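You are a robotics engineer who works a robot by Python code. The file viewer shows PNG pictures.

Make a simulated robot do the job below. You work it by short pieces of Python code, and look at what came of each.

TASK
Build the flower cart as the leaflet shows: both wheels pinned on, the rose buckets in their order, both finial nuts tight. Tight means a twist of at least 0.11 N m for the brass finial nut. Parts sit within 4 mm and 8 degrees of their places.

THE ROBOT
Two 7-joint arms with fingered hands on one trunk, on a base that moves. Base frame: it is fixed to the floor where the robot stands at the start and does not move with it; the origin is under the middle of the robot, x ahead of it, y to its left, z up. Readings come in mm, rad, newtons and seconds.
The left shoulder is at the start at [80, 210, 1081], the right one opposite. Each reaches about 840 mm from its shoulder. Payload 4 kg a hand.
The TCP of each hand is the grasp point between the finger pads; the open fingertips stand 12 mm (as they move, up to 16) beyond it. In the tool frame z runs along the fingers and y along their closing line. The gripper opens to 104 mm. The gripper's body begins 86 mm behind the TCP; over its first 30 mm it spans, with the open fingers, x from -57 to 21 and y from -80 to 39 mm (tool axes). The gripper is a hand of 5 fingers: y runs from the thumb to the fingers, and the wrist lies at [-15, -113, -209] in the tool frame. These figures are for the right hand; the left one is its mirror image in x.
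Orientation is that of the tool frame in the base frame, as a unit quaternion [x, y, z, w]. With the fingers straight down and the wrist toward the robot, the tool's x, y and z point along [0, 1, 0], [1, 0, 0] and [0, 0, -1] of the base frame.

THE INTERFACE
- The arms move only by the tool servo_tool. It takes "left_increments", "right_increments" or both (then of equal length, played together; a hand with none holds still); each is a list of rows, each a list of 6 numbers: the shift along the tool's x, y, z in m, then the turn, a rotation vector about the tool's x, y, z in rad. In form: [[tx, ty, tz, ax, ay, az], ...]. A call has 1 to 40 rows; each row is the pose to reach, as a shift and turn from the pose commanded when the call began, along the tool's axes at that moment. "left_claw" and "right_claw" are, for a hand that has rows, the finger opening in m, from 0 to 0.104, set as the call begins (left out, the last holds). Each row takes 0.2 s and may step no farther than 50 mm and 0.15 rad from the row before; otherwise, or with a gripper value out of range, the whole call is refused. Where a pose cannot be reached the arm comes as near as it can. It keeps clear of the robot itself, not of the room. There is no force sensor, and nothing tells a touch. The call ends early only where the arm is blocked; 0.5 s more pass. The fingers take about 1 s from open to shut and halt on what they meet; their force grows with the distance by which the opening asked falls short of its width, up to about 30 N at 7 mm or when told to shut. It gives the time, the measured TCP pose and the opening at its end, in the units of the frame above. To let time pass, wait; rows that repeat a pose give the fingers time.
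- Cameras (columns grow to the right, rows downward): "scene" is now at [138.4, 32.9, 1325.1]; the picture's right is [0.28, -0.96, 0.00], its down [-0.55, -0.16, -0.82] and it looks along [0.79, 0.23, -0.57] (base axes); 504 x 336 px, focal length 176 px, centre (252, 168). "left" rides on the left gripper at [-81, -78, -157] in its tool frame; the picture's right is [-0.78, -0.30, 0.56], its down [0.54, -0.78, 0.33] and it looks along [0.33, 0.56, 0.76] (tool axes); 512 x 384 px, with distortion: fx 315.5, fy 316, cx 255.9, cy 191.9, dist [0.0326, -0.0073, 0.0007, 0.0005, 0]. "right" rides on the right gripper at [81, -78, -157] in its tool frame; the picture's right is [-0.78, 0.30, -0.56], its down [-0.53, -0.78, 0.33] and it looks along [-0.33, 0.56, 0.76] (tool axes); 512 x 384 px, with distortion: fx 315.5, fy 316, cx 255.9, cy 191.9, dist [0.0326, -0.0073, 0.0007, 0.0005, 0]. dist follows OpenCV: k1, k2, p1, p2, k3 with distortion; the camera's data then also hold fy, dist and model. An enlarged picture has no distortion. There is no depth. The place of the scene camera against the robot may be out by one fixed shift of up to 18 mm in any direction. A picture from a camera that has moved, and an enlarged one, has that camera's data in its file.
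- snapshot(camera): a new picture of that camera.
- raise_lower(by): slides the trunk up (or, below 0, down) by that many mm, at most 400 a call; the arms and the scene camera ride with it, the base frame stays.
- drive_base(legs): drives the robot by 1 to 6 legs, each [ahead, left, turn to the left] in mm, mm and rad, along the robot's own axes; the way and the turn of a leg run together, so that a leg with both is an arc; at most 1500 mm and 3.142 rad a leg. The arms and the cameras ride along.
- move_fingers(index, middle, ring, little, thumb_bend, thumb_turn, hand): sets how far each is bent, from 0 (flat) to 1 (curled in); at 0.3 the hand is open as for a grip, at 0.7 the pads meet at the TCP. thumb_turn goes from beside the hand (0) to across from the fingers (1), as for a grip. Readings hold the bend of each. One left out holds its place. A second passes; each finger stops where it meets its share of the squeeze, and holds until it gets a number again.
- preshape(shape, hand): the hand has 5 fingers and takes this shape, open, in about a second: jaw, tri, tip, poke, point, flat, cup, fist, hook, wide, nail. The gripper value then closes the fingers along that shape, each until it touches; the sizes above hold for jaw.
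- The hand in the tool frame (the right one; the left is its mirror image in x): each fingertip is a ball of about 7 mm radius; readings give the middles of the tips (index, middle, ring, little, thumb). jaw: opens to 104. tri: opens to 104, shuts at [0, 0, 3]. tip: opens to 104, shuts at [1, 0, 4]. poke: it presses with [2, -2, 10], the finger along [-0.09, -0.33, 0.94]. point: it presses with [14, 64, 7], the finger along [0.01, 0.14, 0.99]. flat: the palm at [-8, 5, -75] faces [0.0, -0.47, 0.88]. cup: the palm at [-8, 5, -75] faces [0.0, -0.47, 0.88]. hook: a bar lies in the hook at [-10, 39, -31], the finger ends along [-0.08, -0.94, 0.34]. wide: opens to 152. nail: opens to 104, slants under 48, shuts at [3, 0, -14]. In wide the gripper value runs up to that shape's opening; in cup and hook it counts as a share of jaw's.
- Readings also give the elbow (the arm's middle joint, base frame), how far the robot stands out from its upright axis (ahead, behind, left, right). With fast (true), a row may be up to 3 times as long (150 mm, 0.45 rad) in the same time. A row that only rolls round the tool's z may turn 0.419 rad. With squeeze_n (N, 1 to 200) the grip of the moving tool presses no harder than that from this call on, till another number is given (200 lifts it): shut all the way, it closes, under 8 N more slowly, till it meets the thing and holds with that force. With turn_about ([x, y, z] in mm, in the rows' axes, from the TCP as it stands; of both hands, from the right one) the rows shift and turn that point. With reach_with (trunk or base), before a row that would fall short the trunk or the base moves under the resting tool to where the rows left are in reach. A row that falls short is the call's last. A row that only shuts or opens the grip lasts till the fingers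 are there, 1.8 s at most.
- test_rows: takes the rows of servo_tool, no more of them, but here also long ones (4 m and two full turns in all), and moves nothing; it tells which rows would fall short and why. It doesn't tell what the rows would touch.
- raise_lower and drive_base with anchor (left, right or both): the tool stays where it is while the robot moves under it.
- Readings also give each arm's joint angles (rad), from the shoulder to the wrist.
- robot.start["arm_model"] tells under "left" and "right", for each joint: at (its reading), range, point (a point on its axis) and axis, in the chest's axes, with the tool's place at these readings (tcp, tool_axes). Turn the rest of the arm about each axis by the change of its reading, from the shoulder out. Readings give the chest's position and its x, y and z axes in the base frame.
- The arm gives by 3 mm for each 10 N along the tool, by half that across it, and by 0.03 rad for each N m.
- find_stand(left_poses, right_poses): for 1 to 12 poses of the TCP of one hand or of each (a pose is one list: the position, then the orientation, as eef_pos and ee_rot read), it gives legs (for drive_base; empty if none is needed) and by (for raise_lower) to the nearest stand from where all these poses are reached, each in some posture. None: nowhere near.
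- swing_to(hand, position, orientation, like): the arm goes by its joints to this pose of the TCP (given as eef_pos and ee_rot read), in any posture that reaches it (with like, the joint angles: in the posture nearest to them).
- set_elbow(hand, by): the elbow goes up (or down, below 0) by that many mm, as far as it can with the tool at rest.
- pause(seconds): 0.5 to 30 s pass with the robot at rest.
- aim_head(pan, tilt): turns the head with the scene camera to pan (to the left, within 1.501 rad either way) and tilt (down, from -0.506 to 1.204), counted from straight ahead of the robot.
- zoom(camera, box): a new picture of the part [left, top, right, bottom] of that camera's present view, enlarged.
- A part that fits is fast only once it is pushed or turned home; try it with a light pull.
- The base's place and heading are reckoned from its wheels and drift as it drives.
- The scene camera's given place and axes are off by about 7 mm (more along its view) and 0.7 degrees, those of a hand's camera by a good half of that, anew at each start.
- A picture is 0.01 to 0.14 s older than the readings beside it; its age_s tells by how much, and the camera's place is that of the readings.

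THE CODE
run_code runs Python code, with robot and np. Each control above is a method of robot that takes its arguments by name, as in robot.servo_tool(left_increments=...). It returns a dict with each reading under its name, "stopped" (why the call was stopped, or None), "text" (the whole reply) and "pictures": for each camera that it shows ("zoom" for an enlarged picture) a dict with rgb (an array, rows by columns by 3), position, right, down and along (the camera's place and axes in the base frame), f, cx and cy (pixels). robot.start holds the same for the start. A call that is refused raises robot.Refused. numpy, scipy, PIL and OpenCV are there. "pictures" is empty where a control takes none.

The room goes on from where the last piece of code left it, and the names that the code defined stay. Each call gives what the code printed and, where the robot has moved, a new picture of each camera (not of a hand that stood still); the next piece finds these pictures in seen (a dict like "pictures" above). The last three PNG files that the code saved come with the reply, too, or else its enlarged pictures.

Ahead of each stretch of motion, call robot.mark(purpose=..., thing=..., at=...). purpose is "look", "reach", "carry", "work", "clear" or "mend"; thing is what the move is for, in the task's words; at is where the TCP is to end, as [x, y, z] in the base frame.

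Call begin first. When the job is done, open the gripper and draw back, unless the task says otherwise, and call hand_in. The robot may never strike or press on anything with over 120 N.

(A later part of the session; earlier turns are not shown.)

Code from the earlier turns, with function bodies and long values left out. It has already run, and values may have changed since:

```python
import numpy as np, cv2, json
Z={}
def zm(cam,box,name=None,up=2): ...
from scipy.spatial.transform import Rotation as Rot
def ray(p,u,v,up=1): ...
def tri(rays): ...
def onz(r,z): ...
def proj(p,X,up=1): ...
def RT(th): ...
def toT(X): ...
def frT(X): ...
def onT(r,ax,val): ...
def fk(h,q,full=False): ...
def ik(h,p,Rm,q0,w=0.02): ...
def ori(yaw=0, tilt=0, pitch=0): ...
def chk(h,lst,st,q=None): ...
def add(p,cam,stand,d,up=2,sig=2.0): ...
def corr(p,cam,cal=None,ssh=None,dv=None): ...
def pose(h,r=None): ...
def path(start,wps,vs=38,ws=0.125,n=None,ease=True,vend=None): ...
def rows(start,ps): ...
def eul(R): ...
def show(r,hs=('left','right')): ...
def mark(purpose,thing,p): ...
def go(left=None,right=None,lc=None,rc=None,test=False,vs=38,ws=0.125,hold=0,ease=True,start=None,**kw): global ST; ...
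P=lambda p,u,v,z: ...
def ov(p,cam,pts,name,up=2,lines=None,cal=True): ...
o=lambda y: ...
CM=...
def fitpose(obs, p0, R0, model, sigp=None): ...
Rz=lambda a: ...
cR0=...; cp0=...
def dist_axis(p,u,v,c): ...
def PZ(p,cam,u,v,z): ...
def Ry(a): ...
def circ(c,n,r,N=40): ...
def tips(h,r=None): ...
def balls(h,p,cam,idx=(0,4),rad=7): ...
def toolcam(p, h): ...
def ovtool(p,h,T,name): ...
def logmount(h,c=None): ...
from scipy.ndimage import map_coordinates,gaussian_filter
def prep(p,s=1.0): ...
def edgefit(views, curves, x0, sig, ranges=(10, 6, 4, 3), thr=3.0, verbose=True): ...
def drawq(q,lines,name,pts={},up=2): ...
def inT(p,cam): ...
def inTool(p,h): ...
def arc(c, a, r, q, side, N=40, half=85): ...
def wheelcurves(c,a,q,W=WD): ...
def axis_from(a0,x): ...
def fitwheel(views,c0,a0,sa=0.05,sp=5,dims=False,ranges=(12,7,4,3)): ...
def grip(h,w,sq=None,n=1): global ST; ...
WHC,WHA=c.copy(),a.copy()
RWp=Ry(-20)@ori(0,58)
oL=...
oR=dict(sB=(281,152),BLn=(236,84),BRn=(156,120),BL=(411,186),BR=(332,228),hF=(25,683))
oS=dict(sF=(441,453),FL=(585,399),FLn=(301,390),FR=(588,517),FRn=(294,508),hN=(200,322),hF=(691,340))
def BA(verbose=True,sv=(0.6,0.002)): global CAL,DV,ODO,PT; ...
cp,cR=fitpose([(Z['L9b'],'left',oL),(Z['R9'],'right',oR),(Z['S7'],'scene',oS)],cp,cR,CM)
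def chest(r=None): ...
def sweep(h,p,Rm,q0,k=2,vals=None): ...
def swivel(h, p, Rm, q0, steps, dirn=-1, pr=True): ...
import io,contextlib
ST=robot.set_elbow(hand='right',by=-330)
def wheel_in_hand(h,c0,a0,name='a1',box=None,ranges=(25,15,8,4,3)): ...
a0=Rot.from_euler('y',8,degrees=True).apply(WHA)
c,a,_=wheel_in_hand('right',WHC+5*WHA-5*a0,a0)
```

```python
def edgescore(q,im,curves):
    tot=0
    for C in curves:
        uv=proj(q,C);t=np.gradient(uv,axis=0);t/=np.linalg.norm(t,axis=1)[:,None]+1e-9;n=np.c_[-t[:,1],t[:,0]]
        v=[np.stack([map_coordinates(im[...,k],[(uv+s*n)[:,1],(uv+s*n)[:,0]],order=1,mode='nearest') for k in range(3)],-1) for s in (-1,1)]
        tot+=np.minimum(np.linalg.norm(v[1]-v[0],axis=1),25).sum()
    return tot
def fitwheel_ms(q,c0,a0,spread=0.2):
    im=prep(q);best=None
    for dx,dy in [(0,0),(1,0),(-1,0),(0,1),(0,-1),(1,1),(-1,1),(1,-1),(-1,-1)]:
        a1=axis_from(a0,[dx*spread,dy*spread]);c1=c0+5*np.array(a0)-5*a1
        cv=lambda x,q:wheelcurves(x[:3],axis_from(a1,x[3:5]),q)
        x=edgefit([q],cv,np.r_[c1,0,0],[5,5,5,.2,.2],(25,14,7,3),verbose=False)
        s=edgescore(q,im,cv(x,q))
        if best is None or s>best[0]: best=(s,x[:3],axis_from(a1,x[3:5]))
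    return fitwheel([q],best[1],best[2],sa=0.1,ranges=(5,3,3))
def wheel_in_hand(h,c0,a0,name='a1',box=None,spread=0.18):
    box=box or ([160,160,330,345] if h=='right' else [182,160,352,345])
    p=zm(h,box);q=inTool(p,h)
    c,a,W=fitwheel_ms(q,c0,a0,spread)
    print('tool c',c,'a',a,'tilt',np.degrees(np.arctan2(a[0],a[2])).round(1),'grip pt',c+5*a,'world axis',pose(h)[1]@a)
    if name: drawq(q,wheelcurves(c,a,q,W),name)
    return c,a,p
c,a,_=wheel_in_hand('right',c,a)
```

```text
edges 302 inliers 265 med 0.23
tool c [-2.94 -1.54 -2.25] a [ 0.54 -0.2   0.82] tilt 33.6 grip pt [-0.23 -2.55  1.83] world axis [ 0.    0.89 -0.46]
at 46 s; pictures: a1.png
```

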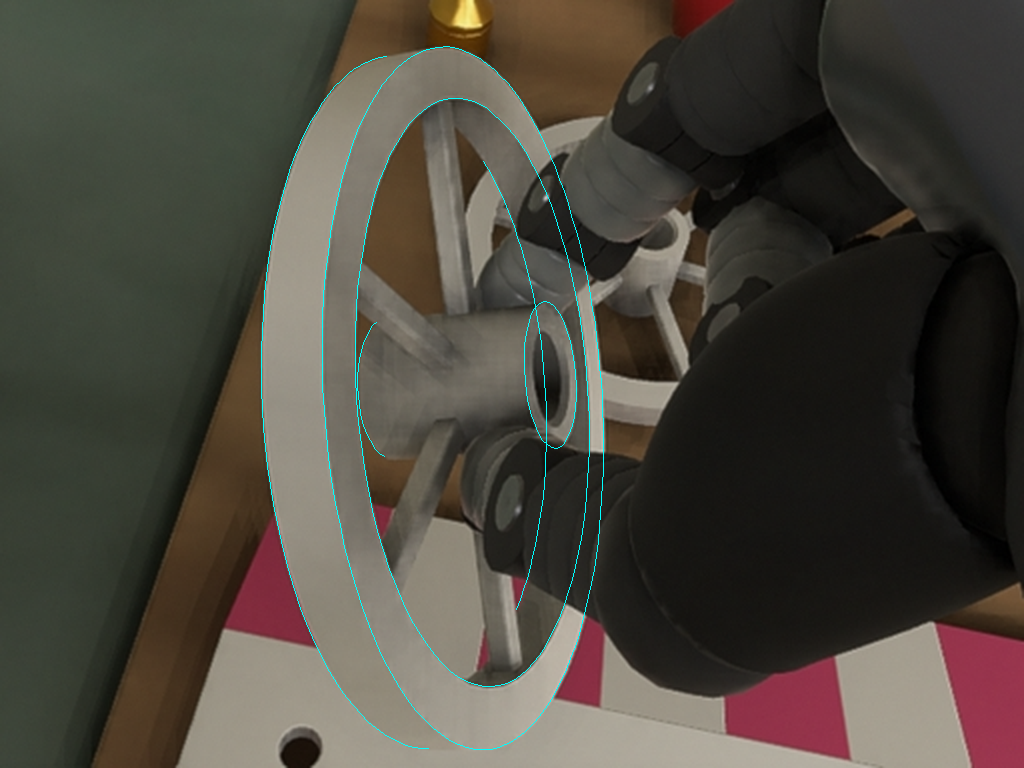

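```python
RLg=ori(-91,32)
Lg=cp+cR@np.array([-96,0,-13]);Lg=Lg-RLg@[0,-1.5,3]
wl=[([675,190,965],ori(-82,25)),(Lg+[-7,1,36],RLg)]
wr=[([765,-35,925],Ry(-17)@ori(0,48)),([748,-5,905],RWp)]
t=go(left=wl,right=wr,test=True)
if 'every row' in t['text']:
    mark('carry','wheel',[748,-5,905])
    go(left=wl,right=wr,vs=30,ws=0.1,squeeze_n=10)
    print(ST['right_fingertips'],ST['left_fingertips']);logmount('left');logmount('right')
    c,a,_=wheel_in_hand('right',c,a)
    Z['L10']=zm('left',[180,110,400,330],'a2')
```

```text
7 rows: every row is in reach
left fingertips at the last pose, as now bent (base frame): [[584.0, 354.0, 913.0], [544.0, 404.0, 959.0], [551.0, 411.0, 974.0], [556.0, 414.0, 986.0], [540.0, 463.0, 913.0]]
right fingertips at the last pose, as now bent (base frame): [[695.0, 299.0, 911.0], [701.0, 236.0, 926.0], [707.0, 223.0, 915.0], [714.0, 214.0, 909.0], [677.0, 284.0, 896.0]]
8 rows
left [675.1 152.5 912.9] [-90.7  31.8   0.2] w 103.9 q [ 0.69  1.28 -1.79  2.34  0.62 -1.01  0.05] elb [ 625.  566. 1078.]
right [746.8  -5.5 903.4] [28.9 53.  35.2] w 12.7 q [-1.12  0.41  2.07  1.96  1.06 -1.82 -0.49] elb [462.  66. 888.]
  err [ 0.7 -1.6 -1.5] [-0.14  0.19  0.24]
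  err [-1.2 -0.5 -1.6] [ 0.31 -0.3  -0.36]
[[1.2, 11.9, 4.4], [-8.9, -1.6, -57.5], [-25.3, -5.7, -65.3], [-36.4, -5.0, -71.3], [0.4, -16.8, 3.0]] [[0.3, 58.1, 1.7], [9.1, -3.8, -46.5], [26.0, -6.8, -55.3], [36.1, -8.0, -62.3], [-0.3, -59.8, 2.5]]
edges 319 inliers 292 med 0.01
tool c [-2.51 -3.35 -2.  ] a [0.52 0.04 0.85] tilt 31.4 grip pt [ 0.1  -3.17  2.26] world axis [0.04 1.   0.01]
at 48 s; pictures: scene, right, left, a1.png, a2.png
```

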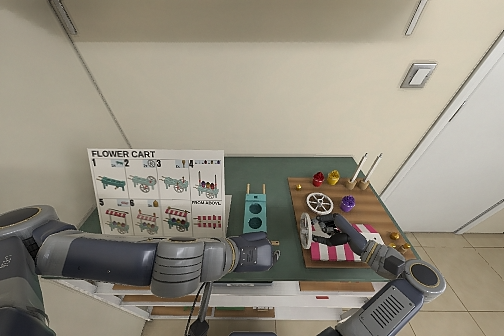

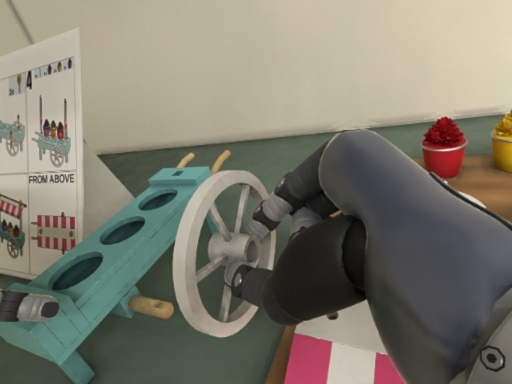

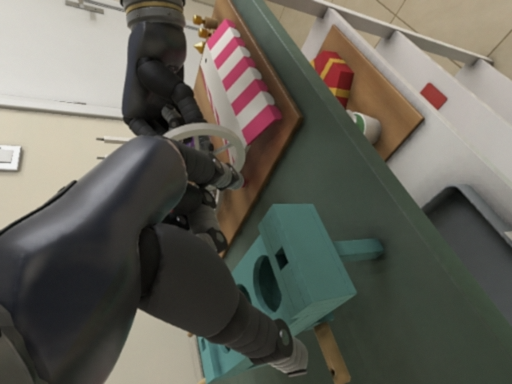

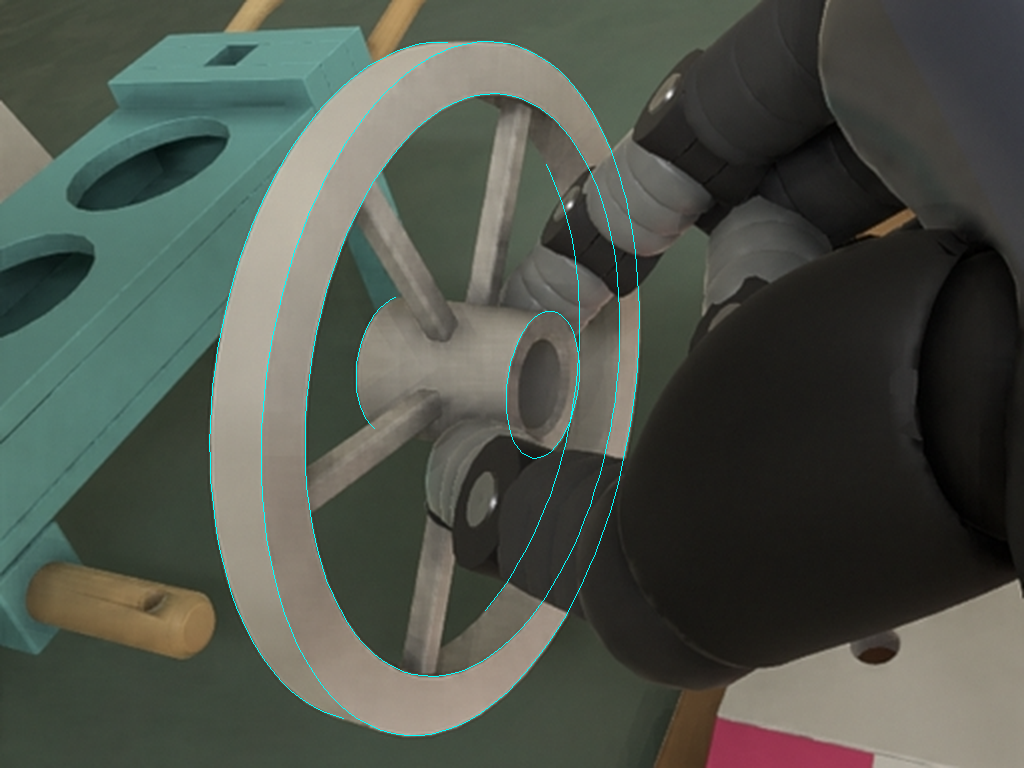

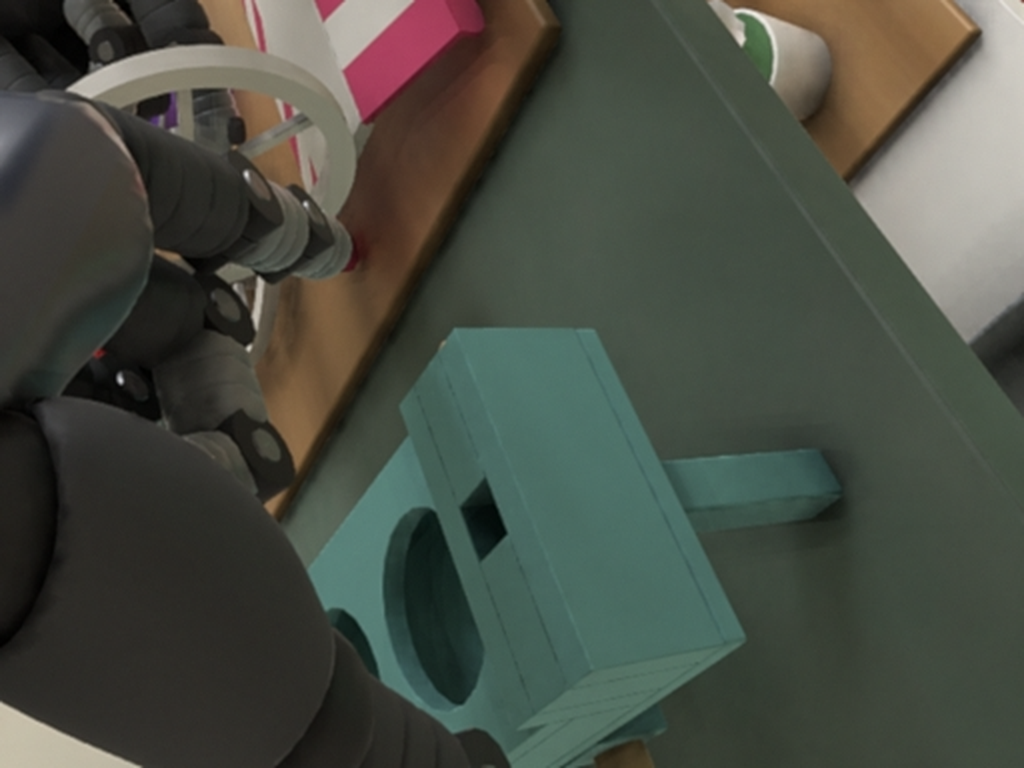

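```python
Z['R10']=_
oL2=dict(FR=(454,329),FL=(400,406),FRn=(593,673),sF=(484,519));oR2=dict(sB=(233,55),BLn=(168,35),BRn=(110,82),BL=(359,27),BR=(305,79),hF=(154,602))
add(Z['L10'],'left',1,{'c1'+k:v for k,v in oL2.items()});add(Z['R10'],'right',1,{'c1'+k:v for k,v in oR2.items()})
BA(['c1sF','c1sB','c1hF','c1hN'])
cp,cR=fitpose([(Z['L9b'],'left',oL),(Z['R9'],'right',oR),(Z['S7'],'scene',oS),(Z['L10'],'left',oL2),(Z['R10'],'right',oR2)],cp,cR,CM)
Lg=cp+cR@np.array([-95,0,-13]);Lg=Lg-RLg@[0,-2,3]
mark('reach','cart body',Lg)
go(left=[(Lg,RLg)],vs=14)
grip('left',0,14)
Z['t']=zm('left',[180,130,380,350],'a1');Z['t2']=zm('right',[0,250,180,384],'a2')
```

```text
rms 0.6 bad [('nutR', 'scene', [-3.5, 0.1])]
left [ 1.2 -1.7 -4.1] [-0.12  0.    0.12] sd [1.1 0.9 1.2] [0.12 0.11 0.12]
right [ 2.3  0.6 -3.4] [-0.19  0.14  0.24] sd [0.8 0.7 1. ] [0.09 0.12 0.1 ]
scene [-4.7  6.1 11. ] [-0.25  0.04 -0.02] sd [1.3 1.4 1.3] [0.12 0.13 0.11]
c1sF [684.6 154.6 890.3] [1.1 0.6 1.4]
c1sB [871.  150.5 895.5] [0.8 0.7 1. ]
c1hF [732.5  86.2 850.2] [0.7 0.6 0.9]
c1hN [736.3 220.8 848.8] [1.4 0.8 2. ]
fit [778.2 152.8 892.8] ypr [-1.19 -1.52  0.01] res px [-0.  0. -2.  1.  0. -2. -1. -3.  2. -0.  0. -2. -1. -1. -0. -1. -1.  1. -3.  1. -2. -2. -3.  3. -2.  2. -1.  2. -5.  2. -4. -1. -3.  0. -1.  3. -1. -2. -2.
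 -0. -1. -1. -2. -0. -3. -2. -4. -1.  1. -2.  1. -1.  1. -1.  1. -2. -0.  1.  1.  1.  4.  1.  1.  2.  3.  1.  1.  0.  5. -1.]
4 rows
left [683.4 152.8 882.2] [-91.2  32.2  -0. ] w 103.9 q [ 0.73  1.21 -1.91  2.28  0.51 -0.93  0.02] elb [ 612.  570. 1058.]
  err [ 1.4 -0.1  2.4] [ 0.02 -0.18 -0.18]
left w 65.3 tips [[0.2, 38.1, 4.2], [9.0, -4.0, -51.9], [-0.6, -40.9, 2.8]]
at 52 s; pictures: scene, left, a1.png, a2.png
```

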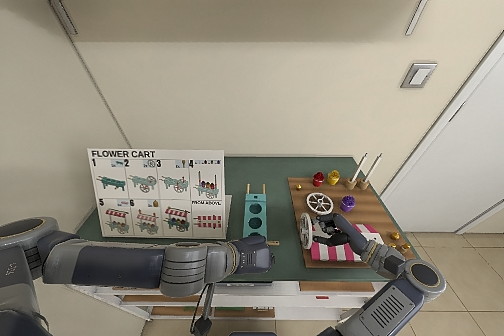

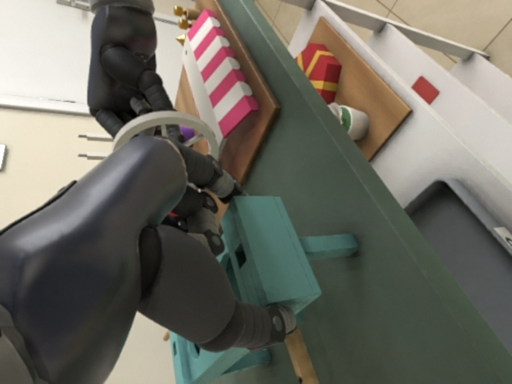

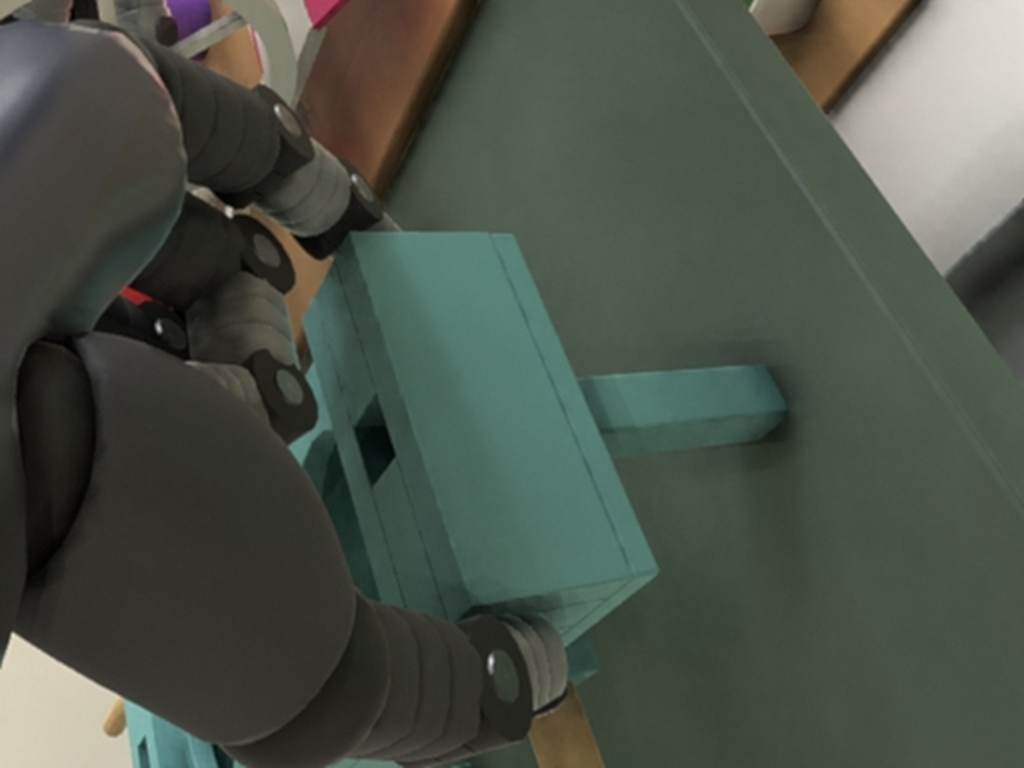

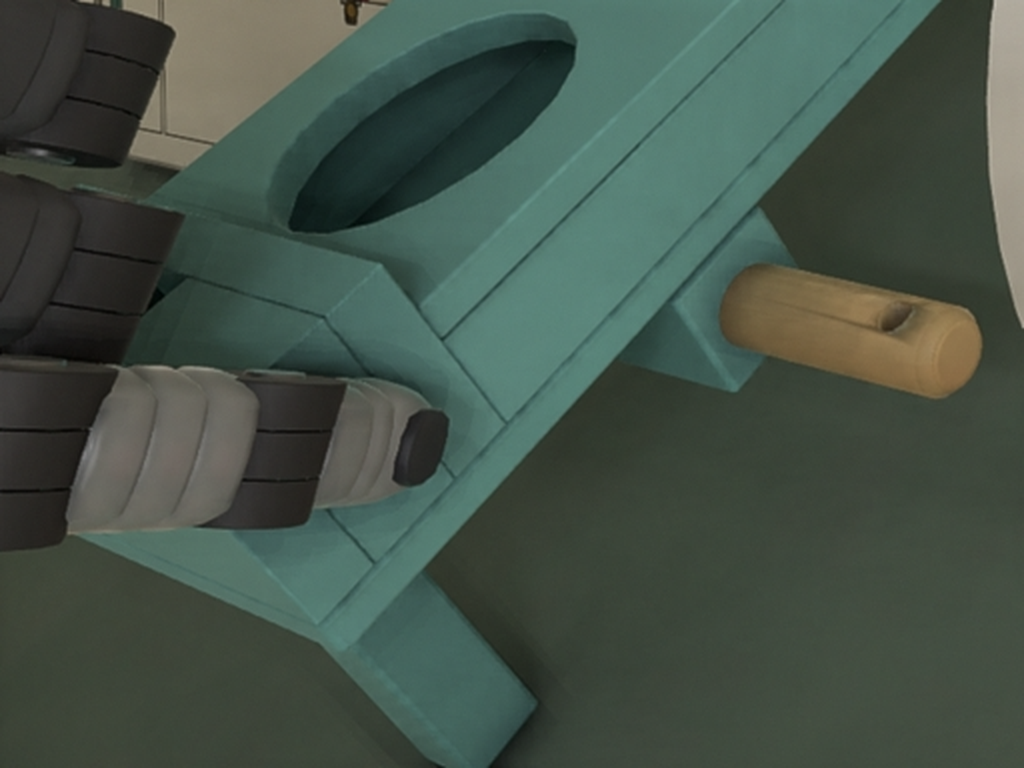

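```python
piv=np.array([870,151,800.]);GL0=pose('left')
def tipped(g,a,piv): return (piv+Ry(a)@(g[0]-piv),Ry(a)@g[1])
w=[tipped(GL0,a,piv) for a in (3,6,10)]
t=go(left=w,test=True)
if 'every row' in t['text']:
    mark('work','cart body',w[-1][0])
    go(left=w,vs=9);print(ST['left_fingertips'])
    Z['R11']=zm('right',[0,150,260,345],'a1');Z['S11']=zm('scene',[225,180,345,260],'a2');Z['L11']=zm('left',[150,130,400,384],'a3')
```

```text
3 rows: every row is in reach
left fingertips at the last pose, as now bent (base frame): [[599.0, 382.0, 909.0], [571.0, 416.0, 964.0], [581.0, 424.0, 977.0], [588.0, 427.0, 987.0], [569.0, 455.0, 909.0]]
6 rows
left [698.7 152.8 912.7] [-91.2  21.9   0.2] w 65.2 q [ 0.69  1.43 -1.71  2.18  1.06 -0.85 -0.11] elb [ 630.  570. 1121.]
  err [-1.7 -0.2 -0.2] [ 0.05  0.26 -0.06]
[[0.2, 38.1, 4.2], [8.9, -2.2, -59.1], [25.2, -4.0, -66.5], [36.4, -5.3, -71.0], [-0.6, -40.9, 2.8]]
at 53 s; pictures: scene, left, a1.png, a2.png, a3.png
```

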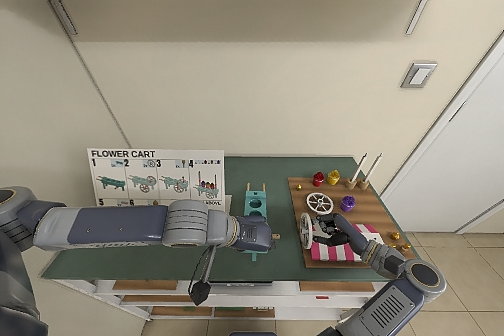

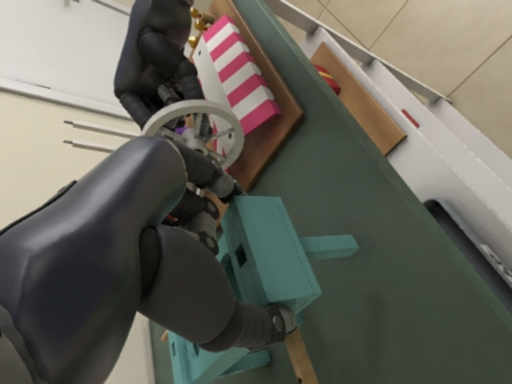

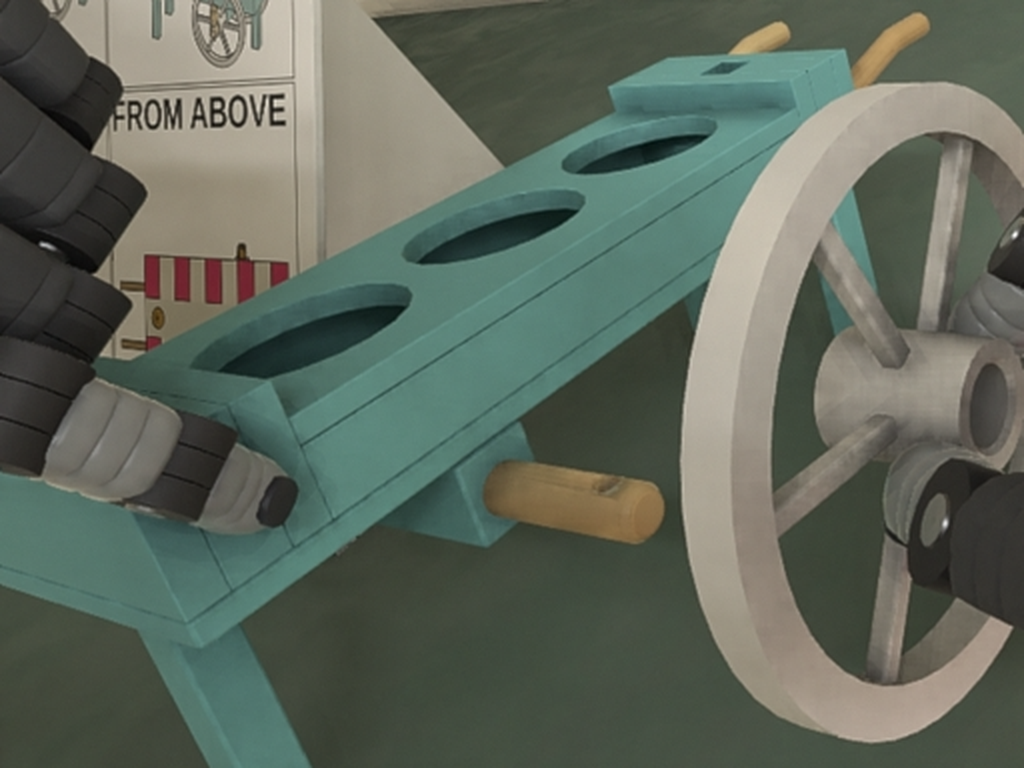

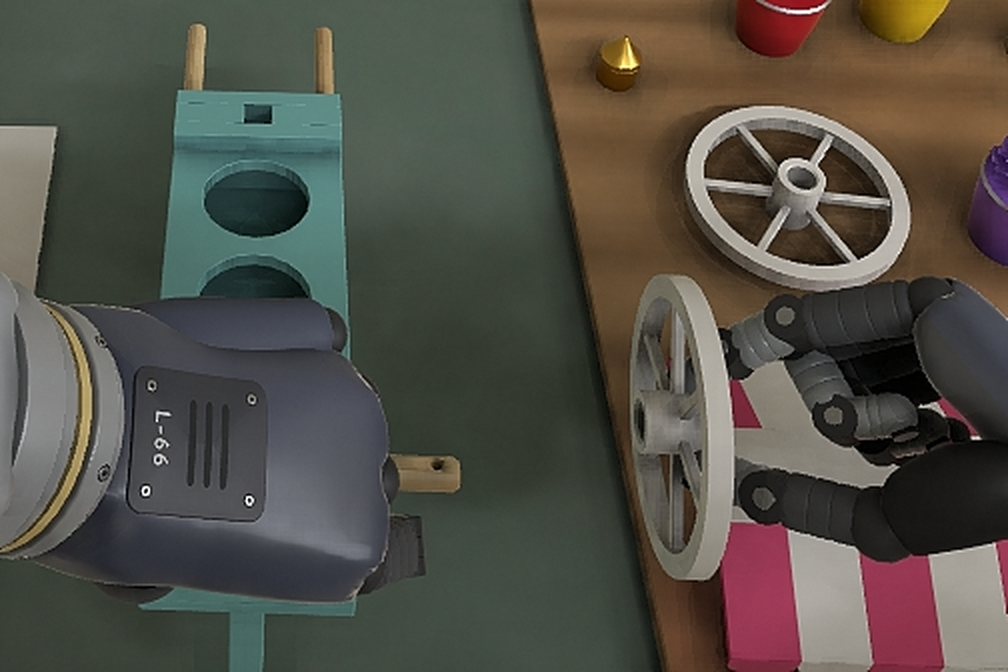

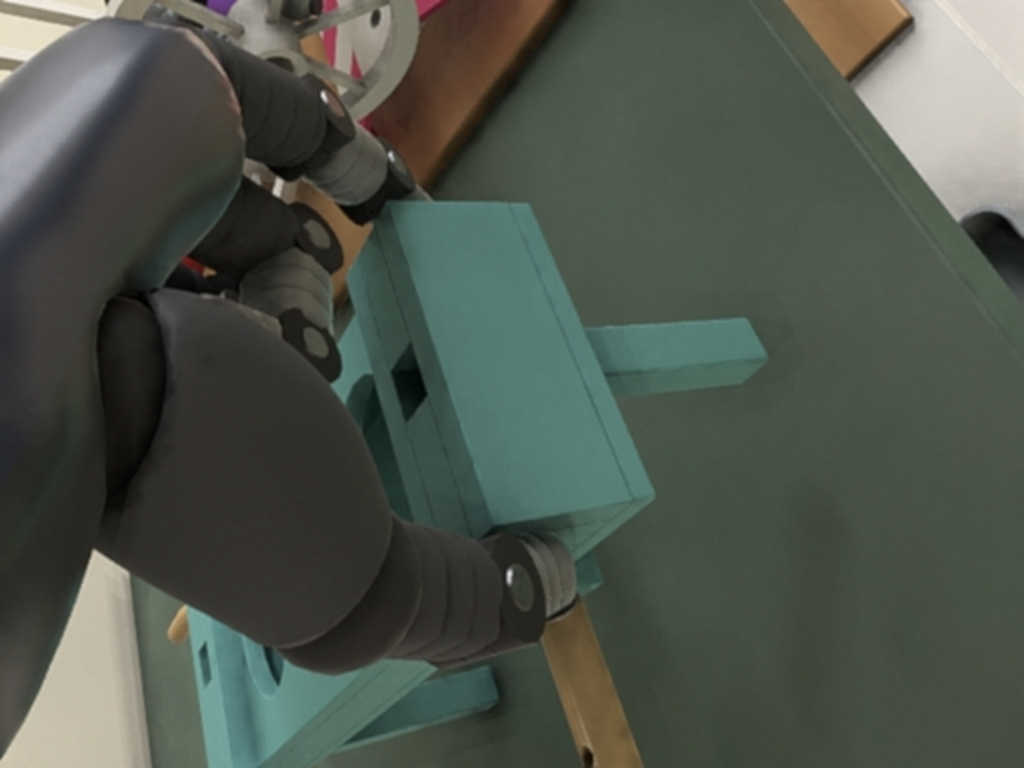

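```python
from scipy.ndimage import binary_dilation
CD=dict(Lh=107.0,Lb=79.5,Wh=35.0,deck=-8.0,bot=-38.0,ax=-45.3,az=-47.2,ar=5.75,ae=76.0,hole=21.0,pitch=53.0,sock=5.85,sx=93.3,bh=9.0,bz=-56.5,ph=67.5)
def seg(a,b,n=None):
    a=np.array(a,float);b=np.array(b,float);n=n or max(4,int(np.linalg.norm(b-a)/2.5));return a+np.linspace(.06,.94,n)[:,None]*(b-a)
def cart_local(D,cam):
    L,Lb,W,dk,bt=D['Lh'],D['Lb'],D['Wh'],D['deck'],D['bot'];C=[]
    for s in (1,-1):
        C+=[seg([s*L,-W,0],[s*L,W,0],28),seg([s*Lb,-W,0],[s*Lb,W,0],28),seg([s*L,-W,bt],[s*L,W,bt],28)]
        k=D['sock'];x=s*D['sx']
        C+=[seg([x-k,-k,0],[x+k,-k,0],6),seg([x-k,k,0],[x+k,k,0],6),seg([x-k,-k,0],[x-k,k,0],6),seg([x+k,-k,0],[x+k,k,0],6)]
        for t in (1,-1): C+=[seg([s*Lb,t*W,0],[s*L,t*W,0],10),seg([s*L,t*W,0],[s*L,t*W,bt],12)]
        C+=[seg([-Lb,s*W,dk],[Lb,s*W,dk],50),seg([-L,s*W,bt],[L,s*W,bt],60)]
        ax,az,r=D['ax'],D['az'],D['ar'];v=np.array([cam[0]-ax,0,cam[2]-az]);dd=np.linalg.norm(v);v/=dd;w=np.cross([0,1,0],v)
        for t in (1,-1):
            o=np.array([ax,0,az])+r*(t*w*np.sqrt(1-(r/dd)**2)+v*r/dd);C.append(seg(o+[0,s*(W+2),0],o+[0,s*(D['ae']-1),0],30))
        C.append(circ([ax,s*D['ae'],az],[0,1,0],r-1.0,24))
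        b=D['bh'];C+=[seg([ax-b,s*W,D['bz']],[ax+b,s*W,D['bz']],8),seg([ax-b,s*W,bt],[ax-b,s*W,D['bz']],8),seg([ax+b,s*W,bt],[ax+b,s*W,D['bz']],8)]
    for i in (-1,0,1): C.append(circ([i*D['pitch'],0,dk],[0,0,1],D['hole'],50))
    return C
def hidden(P,cam,D):
    L,Lb,W,dk,bt=D['Lh'],D['Lb'],D['Wh'],D['deck'],D['bot'];e=.5
    boxes=[([-L,-W,bt],[L,W,dk]),([-L,-W,bt],[-Lb,W,0]),([Lb,-W,bt],[L,W,0]),([D['ax']-D['bh'],-W,D['bz']],[D['ax']+D['bh'],W,bt])]
    d=cam-P;d[np.abs(d)<1e-9]=1e-9;H=np.zeros(len(P),bool)
    for lo,hi in boxes:
        t1=(np.array(lo)+e-P)/d;t2=(np.array(hi)-e-P)/d;tn=np.minimum(t1,t2).max(1);tf=np.maximum(t1,t2).min(1);H|=(tf>tn)&(tf>0)
    return H
def cartmask(q):
    im=gaussian_filter(q['rgb'].astype(float),(1,1,0));R_,G_,B_=im[...,0],im[...,1],im[...,2]
    m=((B_>R_*1.22)&(G_>B_*.98)&(G_>25))|((R_>B_*1.5)&(G_>B_*1.2)&(R_>70));return binary_dilation(m,iterations=5)
def fitcart(views,p0,R0,dims=(),sp=5,sa=.04,ranges=(10,6,4,3),verbose=True):
    vis={}
    for q in views:
        q['mask']=cartmask(q);cam=R0.T@(q['position']-p0);vis[id(q)]=[~hidden(C,cam,CD) for C in cart_local(CD,cam)]
    def unpack(x):
        D=dict(CD)
        for i,k in enumerate(dims): D[k]=CD[k]+x[6+i]
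        return x[:3],Rot.from_rotvec(x[3:6]).as_matrix()@R0,D
    def cv(x,q):
        p,R,D=unpack(x);cam=R.T@(q['position']-p)
        return [C[m]@R.T+p for C,m in zip(cart_local(D,cam),vis[id(q)]) if m.sum()>=3]
    x=edgefit(views,cv,np.r_[p0,0,0,0,np.zeros(len(dims))],np.r_[[sp]*3,[sa]*3,np.ones(len(dims))],ranges,thr=1.2,verbose=verbose)
    p,R,D=unpack(x)
    if dims: print({k:round(float(D[k]),2) for k in dims})
    return p,R,D,(lambda q:cv(x,q))
def ypr(R): return Rot.from_matrix(R).as_euler('ZYX',degrees=True).round(2)
dims=[k for k in CD if k not in('Wh','ph')]
vs=[inT(Z['R3a'],'right'),inT(Z['R3b'],'right')];p_,R_m,D,cv=fitcart(vs,cp0+[-1.5,-1,0.5],cR0,dims);print(p_,ypr(R_m));drawq(vs[0],cv(vs[0]),'a1')
vs=[inT(Z['L9b'],'left')];p_,R_m,D,cv=fitcart(vs,cp,cR,dims);print(p_,ypr(R_m));drawq(vs[0],cv(vs[0]),'a2')
c1,R1=tipped((cp,cR),10,piv)
vs=[inT(Z['R11'],'right')];p_,R_m,D,cv=fitcart(vs,c1,R1,dims,ranges=(14,10,6,4,3));print(p_,ypr(R_m),c1);drawq(vs[0],cv(vs[0]),'a3')
```

```text
edges 749 inliers 696 med 0.22
{'Lh': 108.5, 'Lb': 80.09, 'deck': -8.3, 'bot': -38.55, 'ax': -45.28, 'az': -50.05, 'ar': 6.19, 'ae': 76.86, 'hole': 21.62, 'pitch': 52.81, 'sock': 6.02, 'sx': 94.43, 'bh': 9.38, 'bz': -48.83}
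[1077.41  315.55  890.59] [90.61 -1.55 -0.55]
edges 681 inliers 637 med 0.24
{'Lh': 106.87, 'Lb': 79.26, 'deck': -8.06, 'bot': -36.38, 'ax': -44.35, 'az': -48.4, 'ar': 6.12, 'ae': 76.26, 'hole': 21.41, 'pitch': 52.26, 'sock': 5.93, 'sx': 93.31, 'bh': 9.22, 'bz': -56.73}
[778.98 152.4  891.83] [-1.01 -1.65  0.14]
edges 522 inliers 483 med 0.24
{'Lh': 107.19, 'Lb': 79.27, 'deck': -8.09, 'bot': -35.68, 'ax': -45.24, 'az': -47.23, 'ar': 6.0, 'ae': 75.21, 'hole': 21.4, 'pitch': 52.34, 'sock': 5.91, 'sx': 93.45, 'bh': 9.04, 'bz': -56.25}
[794.84 151.73 907.31] [-0.95  8.25 -0.12] [795.72 152.84 907.28]
at 53 s; pictures: a1.png, a2.png, a3.png
```

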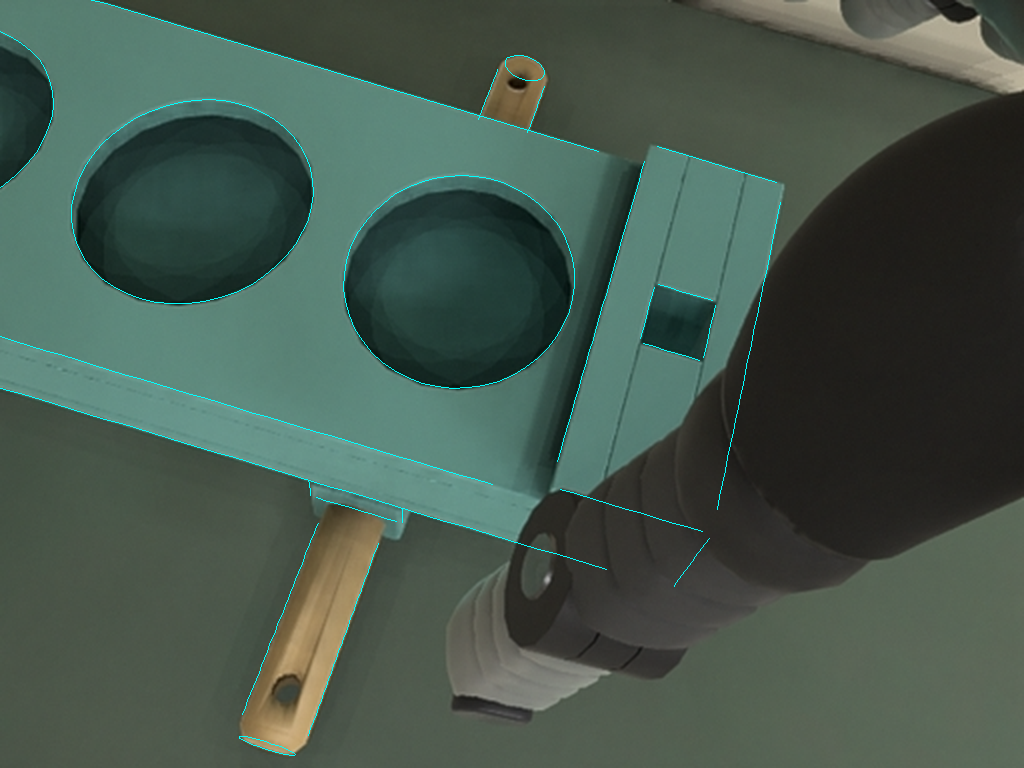

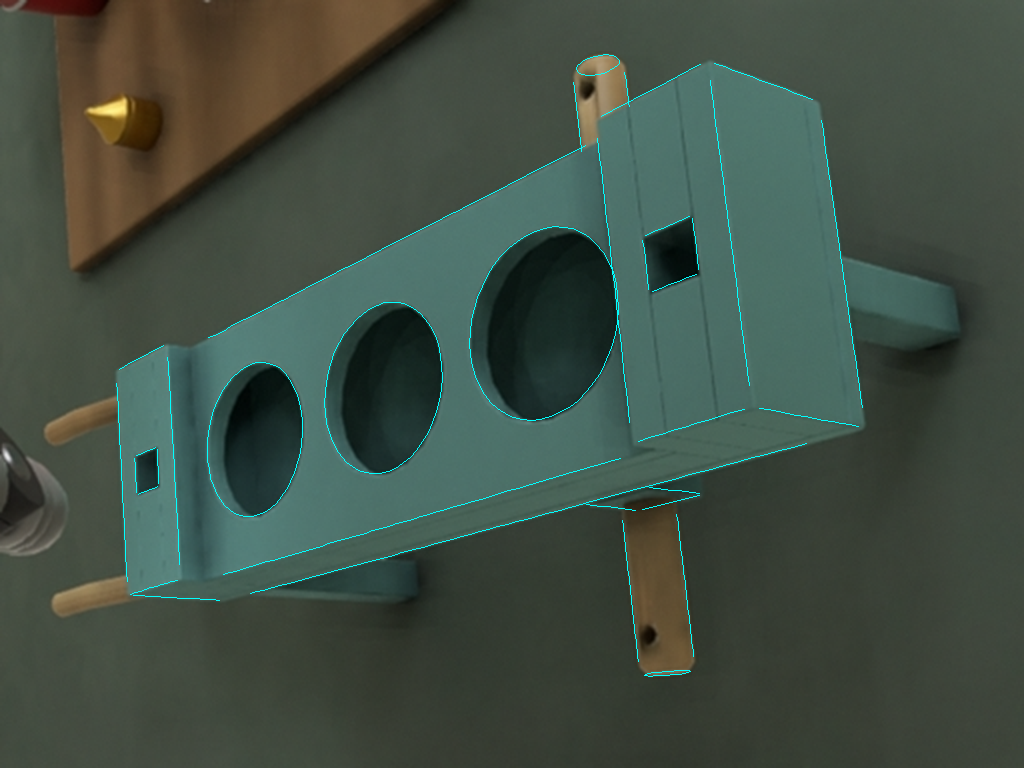

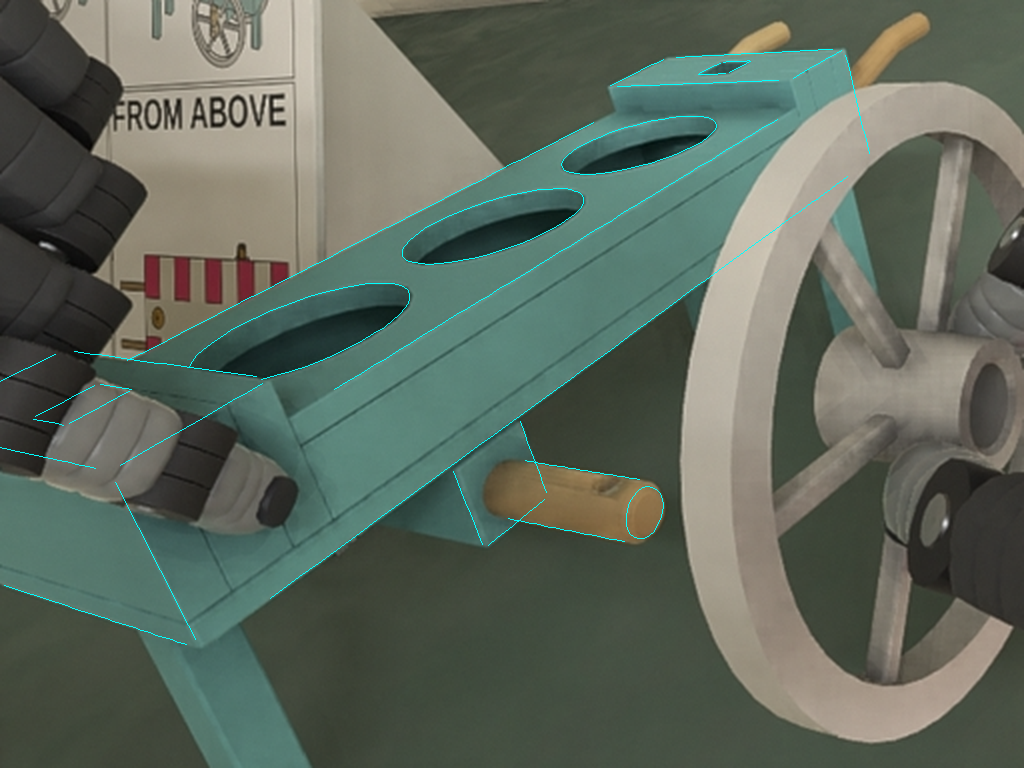

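```python
CD.update(Lh=107.1,Lb=79.3,deck=-8.05,bot=-36.0,ax=-45.0,az=-47.5,ar=6.0,ae=75.8,hole=21.4,pitch=52.3,sock=5.95,sx=93.35,bh=9.1,bz=-56.5)
sets=[([inT(Z['R3a'],'right'),inT(Z['R3b'],'right')],cp0+[-1.5,-1,1],cR0),([inT(Z['L9b'],'left')],cp,cR),([inT(Z['R9'],'right')],cp,cR),([inT(Z['S7'],'scene'),inT(Z['S7b'],'scene')],cp,cR),([inT(Z['L10'],'left')],cp,cR),([inT(Z['R11'],'right')],c1,R1),([inT(Z['S11'],'scene')],c1,R1)]
ini=[];allv=[];info={}
for i,(vs,p0,R0) in enumerate(sets):
    p_,R_m,_D,_c=fitcart(vs,p0,R0,verbose=False);ini.append((p_,R_m))
    for q in vs:
        cam=R_m.T@(q['position']-p_);info[id(q)]=(i,[~hidden(C,cam,CD) for C in cart_local(CD,cam)]);allv.append(q)
nd=len(dims)
def cvj(x,q):
    i,vis=info[id(q)];D=dict(CD)
    for j,k in enumerate(dims): D[k]=CD[k]+x[j]
    y=x[nd+6*i:nd+6*i+6];p=ini[i][0]+y[:3];R=Rot.from_rotvec(y[3:]).as_matrix()@ini[i][1];cam=R.T@(q['position']-p)
    return [C[m]@R.T+p for C,m in zip(cart_local(D,cam),vis) if m.sum()>=3]
x=edgefit(allv,cvj,np.zeros(nd+6*len(sets)),np.r_[np.ones(nd),np.tile([4,4,4,.03,.03,.03],len(sets))],(4,3),thr=1.2)
for j,k in enumerate(dims): CD[k]+=x[j]
print({k:round(float(v),2) for k,v in CD.items()})
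for i in range(len(sets)):
    y=x[nd+6*i:nd+6*i+6];print(i,ini[i][0]+y[:3],ypr(Rot.from_rotvec(y[3:]).as_matrix()@ini[i][1]))
```

```text
edges 3669 inliers 3417 med 0.24
{'Lh': 107.2, 'Lb': 79.26, 'Wh': 35.0, 'deck': -8.02, 'bot': -35.72, 'ax': -45.18, 'az': -47.22, 'ar': 6.04, 'ae': 75.92, 'hole': 21.43, 'pitch': 52.21, 'sock': 5.96, 'sx': 93.4, 'bh': 9.07, 'bz': -56.49, 'ph': 67.5}
0 [1076.55  314.64  892.59] [90.75 -1.85  0.31]
1 [778.89 152.49 891.92] [-1.04 -1.58  0.24]
2 [779.24 153.59 892.61] [-1.49 -1.78 -0.2 ]
3 [778.42 152.49 891.72] [-1.21 -1.63 -0.04]
4 [778.94 152.29 892.38] [-1.36 -1.26 -0.18]
5 [795.05 152.12 907.08] [-1.12  8.18 -0.19]
6 [795.62 152.35 907.13] [-1.13  8.25 -0.27]
at 53 s; pictures: none, as the robot has not moved
```

```python
def rot_between(a,b):
    v=np.cross(a,b);s=np.linalg.norm(v);return np.eye(3) if s<1e-9 else Rot.from_rotvec(v/s*np.arctan2(s,a@b)).as_matrix()
def cart_from_hand(h,pics,p0,R0,**k):
    pp,RR=pose(h);vs=[inTool(p,h) for p in pics]
    p,R,D,cv=fitcart(vs,RR.T@(p0-pp),RR.T@R0,**k);return pp+RR@p,RR@R,vs,cv
def wheel_target(h,c,a,cpos,cRot,side,gap):
    # pose of the TCP that puts the hub's inner face `gap` short of the axle's end
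    pp,RR=pose(h);d=cRot@np.array([0,-side,0.]);end=cpos+cRot@np.array([CD['ax'],side*CD['ae'],CD['az']])
    Rn=rot_between(RR@a,d)@RR
    return end-d*gap-Rn@(c+26*a),Rn
def wheel_err(h,c,a,cpos,cRot,side):
    pp,RR=pose(h);inner=cRot.T@(pp+RR@(c+26*a)-cpos)-[CD['ax'],side*CD['ae'],CD['az']];ax=cRot.T@RR@a
    print('inner face - axle end (cart axes)',inner.round(2),'axis',ax.round(3));return inner
c1,R1,vs,cv=cart_from_hand('right',[Z['R11']],c1,R1);print(c1,ypr(R1))
c,a,_=wheel_in_hand('right',c,a,name=None,spread=0.08)
wheel_err('right',c,a,c1,R1,-1)
T=wheel_target('right',c,a,c1,R1,-1,6);print(T[0],eul(T[1]))
d=R1@[0,1,0]
mark('carry','wheel',T[0]+d*47)
go(right=[(T[0]-d*14+[0,0,4],T[1],20),(T[0],T[1],9)])
def look_wheel(h,side,c,a,c1,R1,sbox):
    logmount(h)
    pc=zm(h,[0,110,300,345] if h=='right' else [212,110,512,345])
    c,a,pw=wheel_in_hand(h,c,a,name=None,spread=0.08)
    c1,R1,vs,cv=cart_from_hand(h,[pc,pw],c1,R1);print('cart',c1,ypr(R1))
    e=wheel_err(h,c,a,c1,R1,side)
    drawq(vs[1],cv(vs[1])+wheelcurves(c,a,vs[1]),'a1')
    ps=zm('scene',sbox);q=inT(ps,'scene');pp,RR=pose(h)
    cs,Rs,_D,cvs=fitcart([q],c1,R1,sp=1.0,sa=.004);cw,aw,_W=fitwheel([dict(q,mask=np.ones(q['rgb'].shape[:2],bool))],pp+RR@c,RR@a,sa=.02,sp=1.0,ranges=(6,4,3))
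    print('scene: inner face - axle end',(Rs.T@(cw+26*aw-cs)-[CD['ax'],side*CD['ae'],CD['az']]).round(2),(Rs.T@aw).round(3))
    drawq(q,cvs(q)+wheelcurves(cw,aw,q),'a2')
    return c,a,c1,R1,e
c,a,c1,R1,e=look_wheel('right',-1,c,a,c1,R1,[235,200,320,262])
```

```text
edges 525 inliers 478 med 0.25
[795.44 152.03 905.31] [-1.12  8.24 -0.35]
edges 315 inliers 292 med 0.01
tool c [-2.81 -3.44 -2.47] a [0.53 0.01 0.85] tilt 31.8 grip pt [-0.17 -3.36  1.78] world axis [0.02 1.   0.  ]
inner face - axle end (cart axes) [ -1.81 -60.41  35.52] axis [0.   1.   0.01]
[744.82  48.44 867.86] [28.37 52.36 34.35]
6 rows
right [745.7  50.5 868.4] [28.8 52.5 34.5] w 13.9 q [-1.32  0.6   2.26  1.94  0.92 -1.75 -0.71] elb [445. 121. 919.]
  err [0.9 2.1 0.5] [0.19 0.01 0.35]
edges 309 inliers 289 med 0.01
tool c [-2.8  -3.44 -2.5 ] a [0.53 0.01 0.85] tilt 31.9 grip pt [-0.16 -3.36  1.74] world axis [ 0.01  1.   -0.  ]
edges 699 inliers 591 med 0.26
cart [795.56 152.97 905.88] [-0.83  8.4  -0.12]
inner face - axle end (cart axes) [ 0.27 -4.8   0.35] axis [-0.  1.  0.]
edges 228 inliers 207 med 0.24
edges 314 inliers 189 med 0.49
scene: inner face - axle end [-0.19 -3.44  1.47] [0. 1. 0.]
at 55 s; pictures: scene, right, a1.png, a2.png
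```

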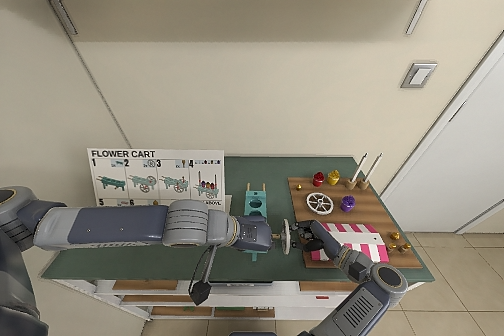

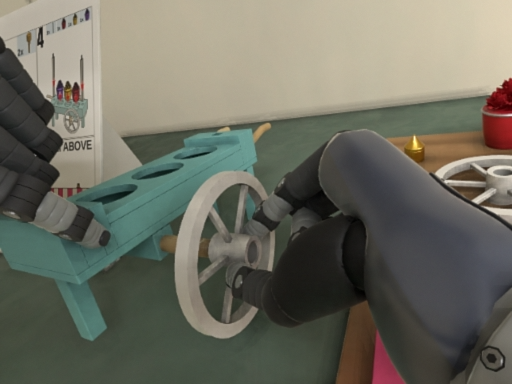

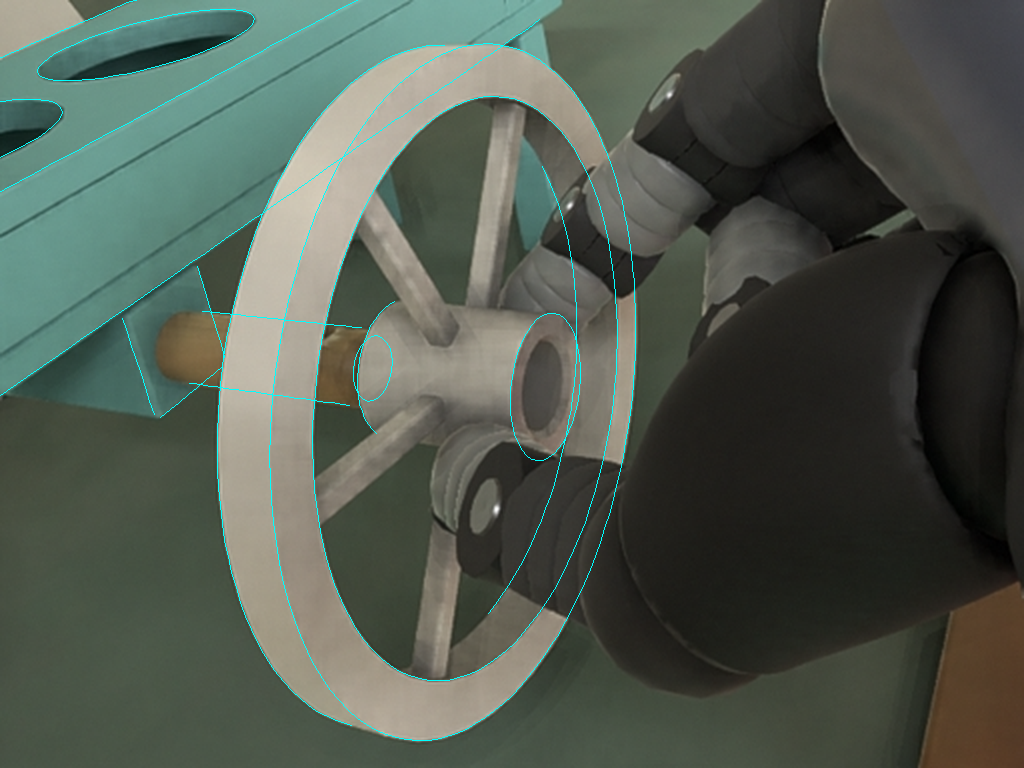

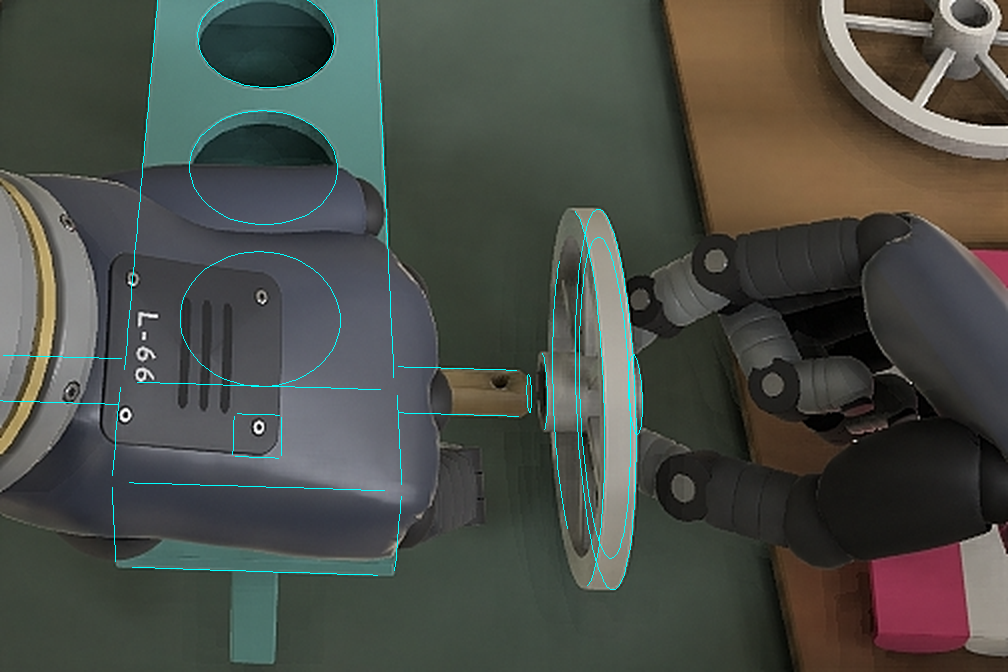

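```python
g=pose('right');d=R1@[0,1,0]
fix=-R1@np.array([0.15,0,0.55])
t=go(right=[(g[0]+fix+d*45,g[1])],test=True,vs=8)
mark('work','wheel',g[0]+fix+d*45)
go(right=[(g[0]+fix+d*3,g[1],3),(g[0]+fix+d*14,g[1],4)])
c,a,c1,R1,e=look_wheel('right',-1,c,a,c1,R1,[235,200,320,262])
```

```text
8 rows: every row is in reach
right fingertips at the last pose, as now bent (base frame): [[657.0, 389.0, 872.0], [660.0, 327.0, 890.0], [666.0, 314.0, 880.0], [673.0, 304.0, 874.0], [632.0, 377.0, 862.0]]
6 rows
right [745.3  64.  870.8] [28.8 52.5 34.5] w 13.9 q [-1.36  0.65  2.28  1.95  0.89 -1.73 -0.73] elb [443. 133. 926.]
  err [-0.4 -0.5  3. ] [0. 0. 0.]
edges 313 inliers 281 med 0.24
tool c [-2.86 -3.5  -2.5 ] a [0.54 0.01 0.84] tilt 32.5 grip pt [-0.17 -3.44  1.72] world axis [0.01 1.   0.01]
edges 661 inliers 549 med 0.26
cart [795.59 152.7  908.08] [-0.83  8.38 -0.06]
inner face - axle end (cart axes) [-0.67  8.85  0.68] axis [-0.01  1.    0.01]
edges 188 inliers 172 med 0.22
edges 314 inliers 201 med 0.39
scene: inner face - axle end [-0.24 10.27  1.04] [-0.01  1.    0.01]
at 57 s; pictures: scene, right, a1.png, a2.png
```

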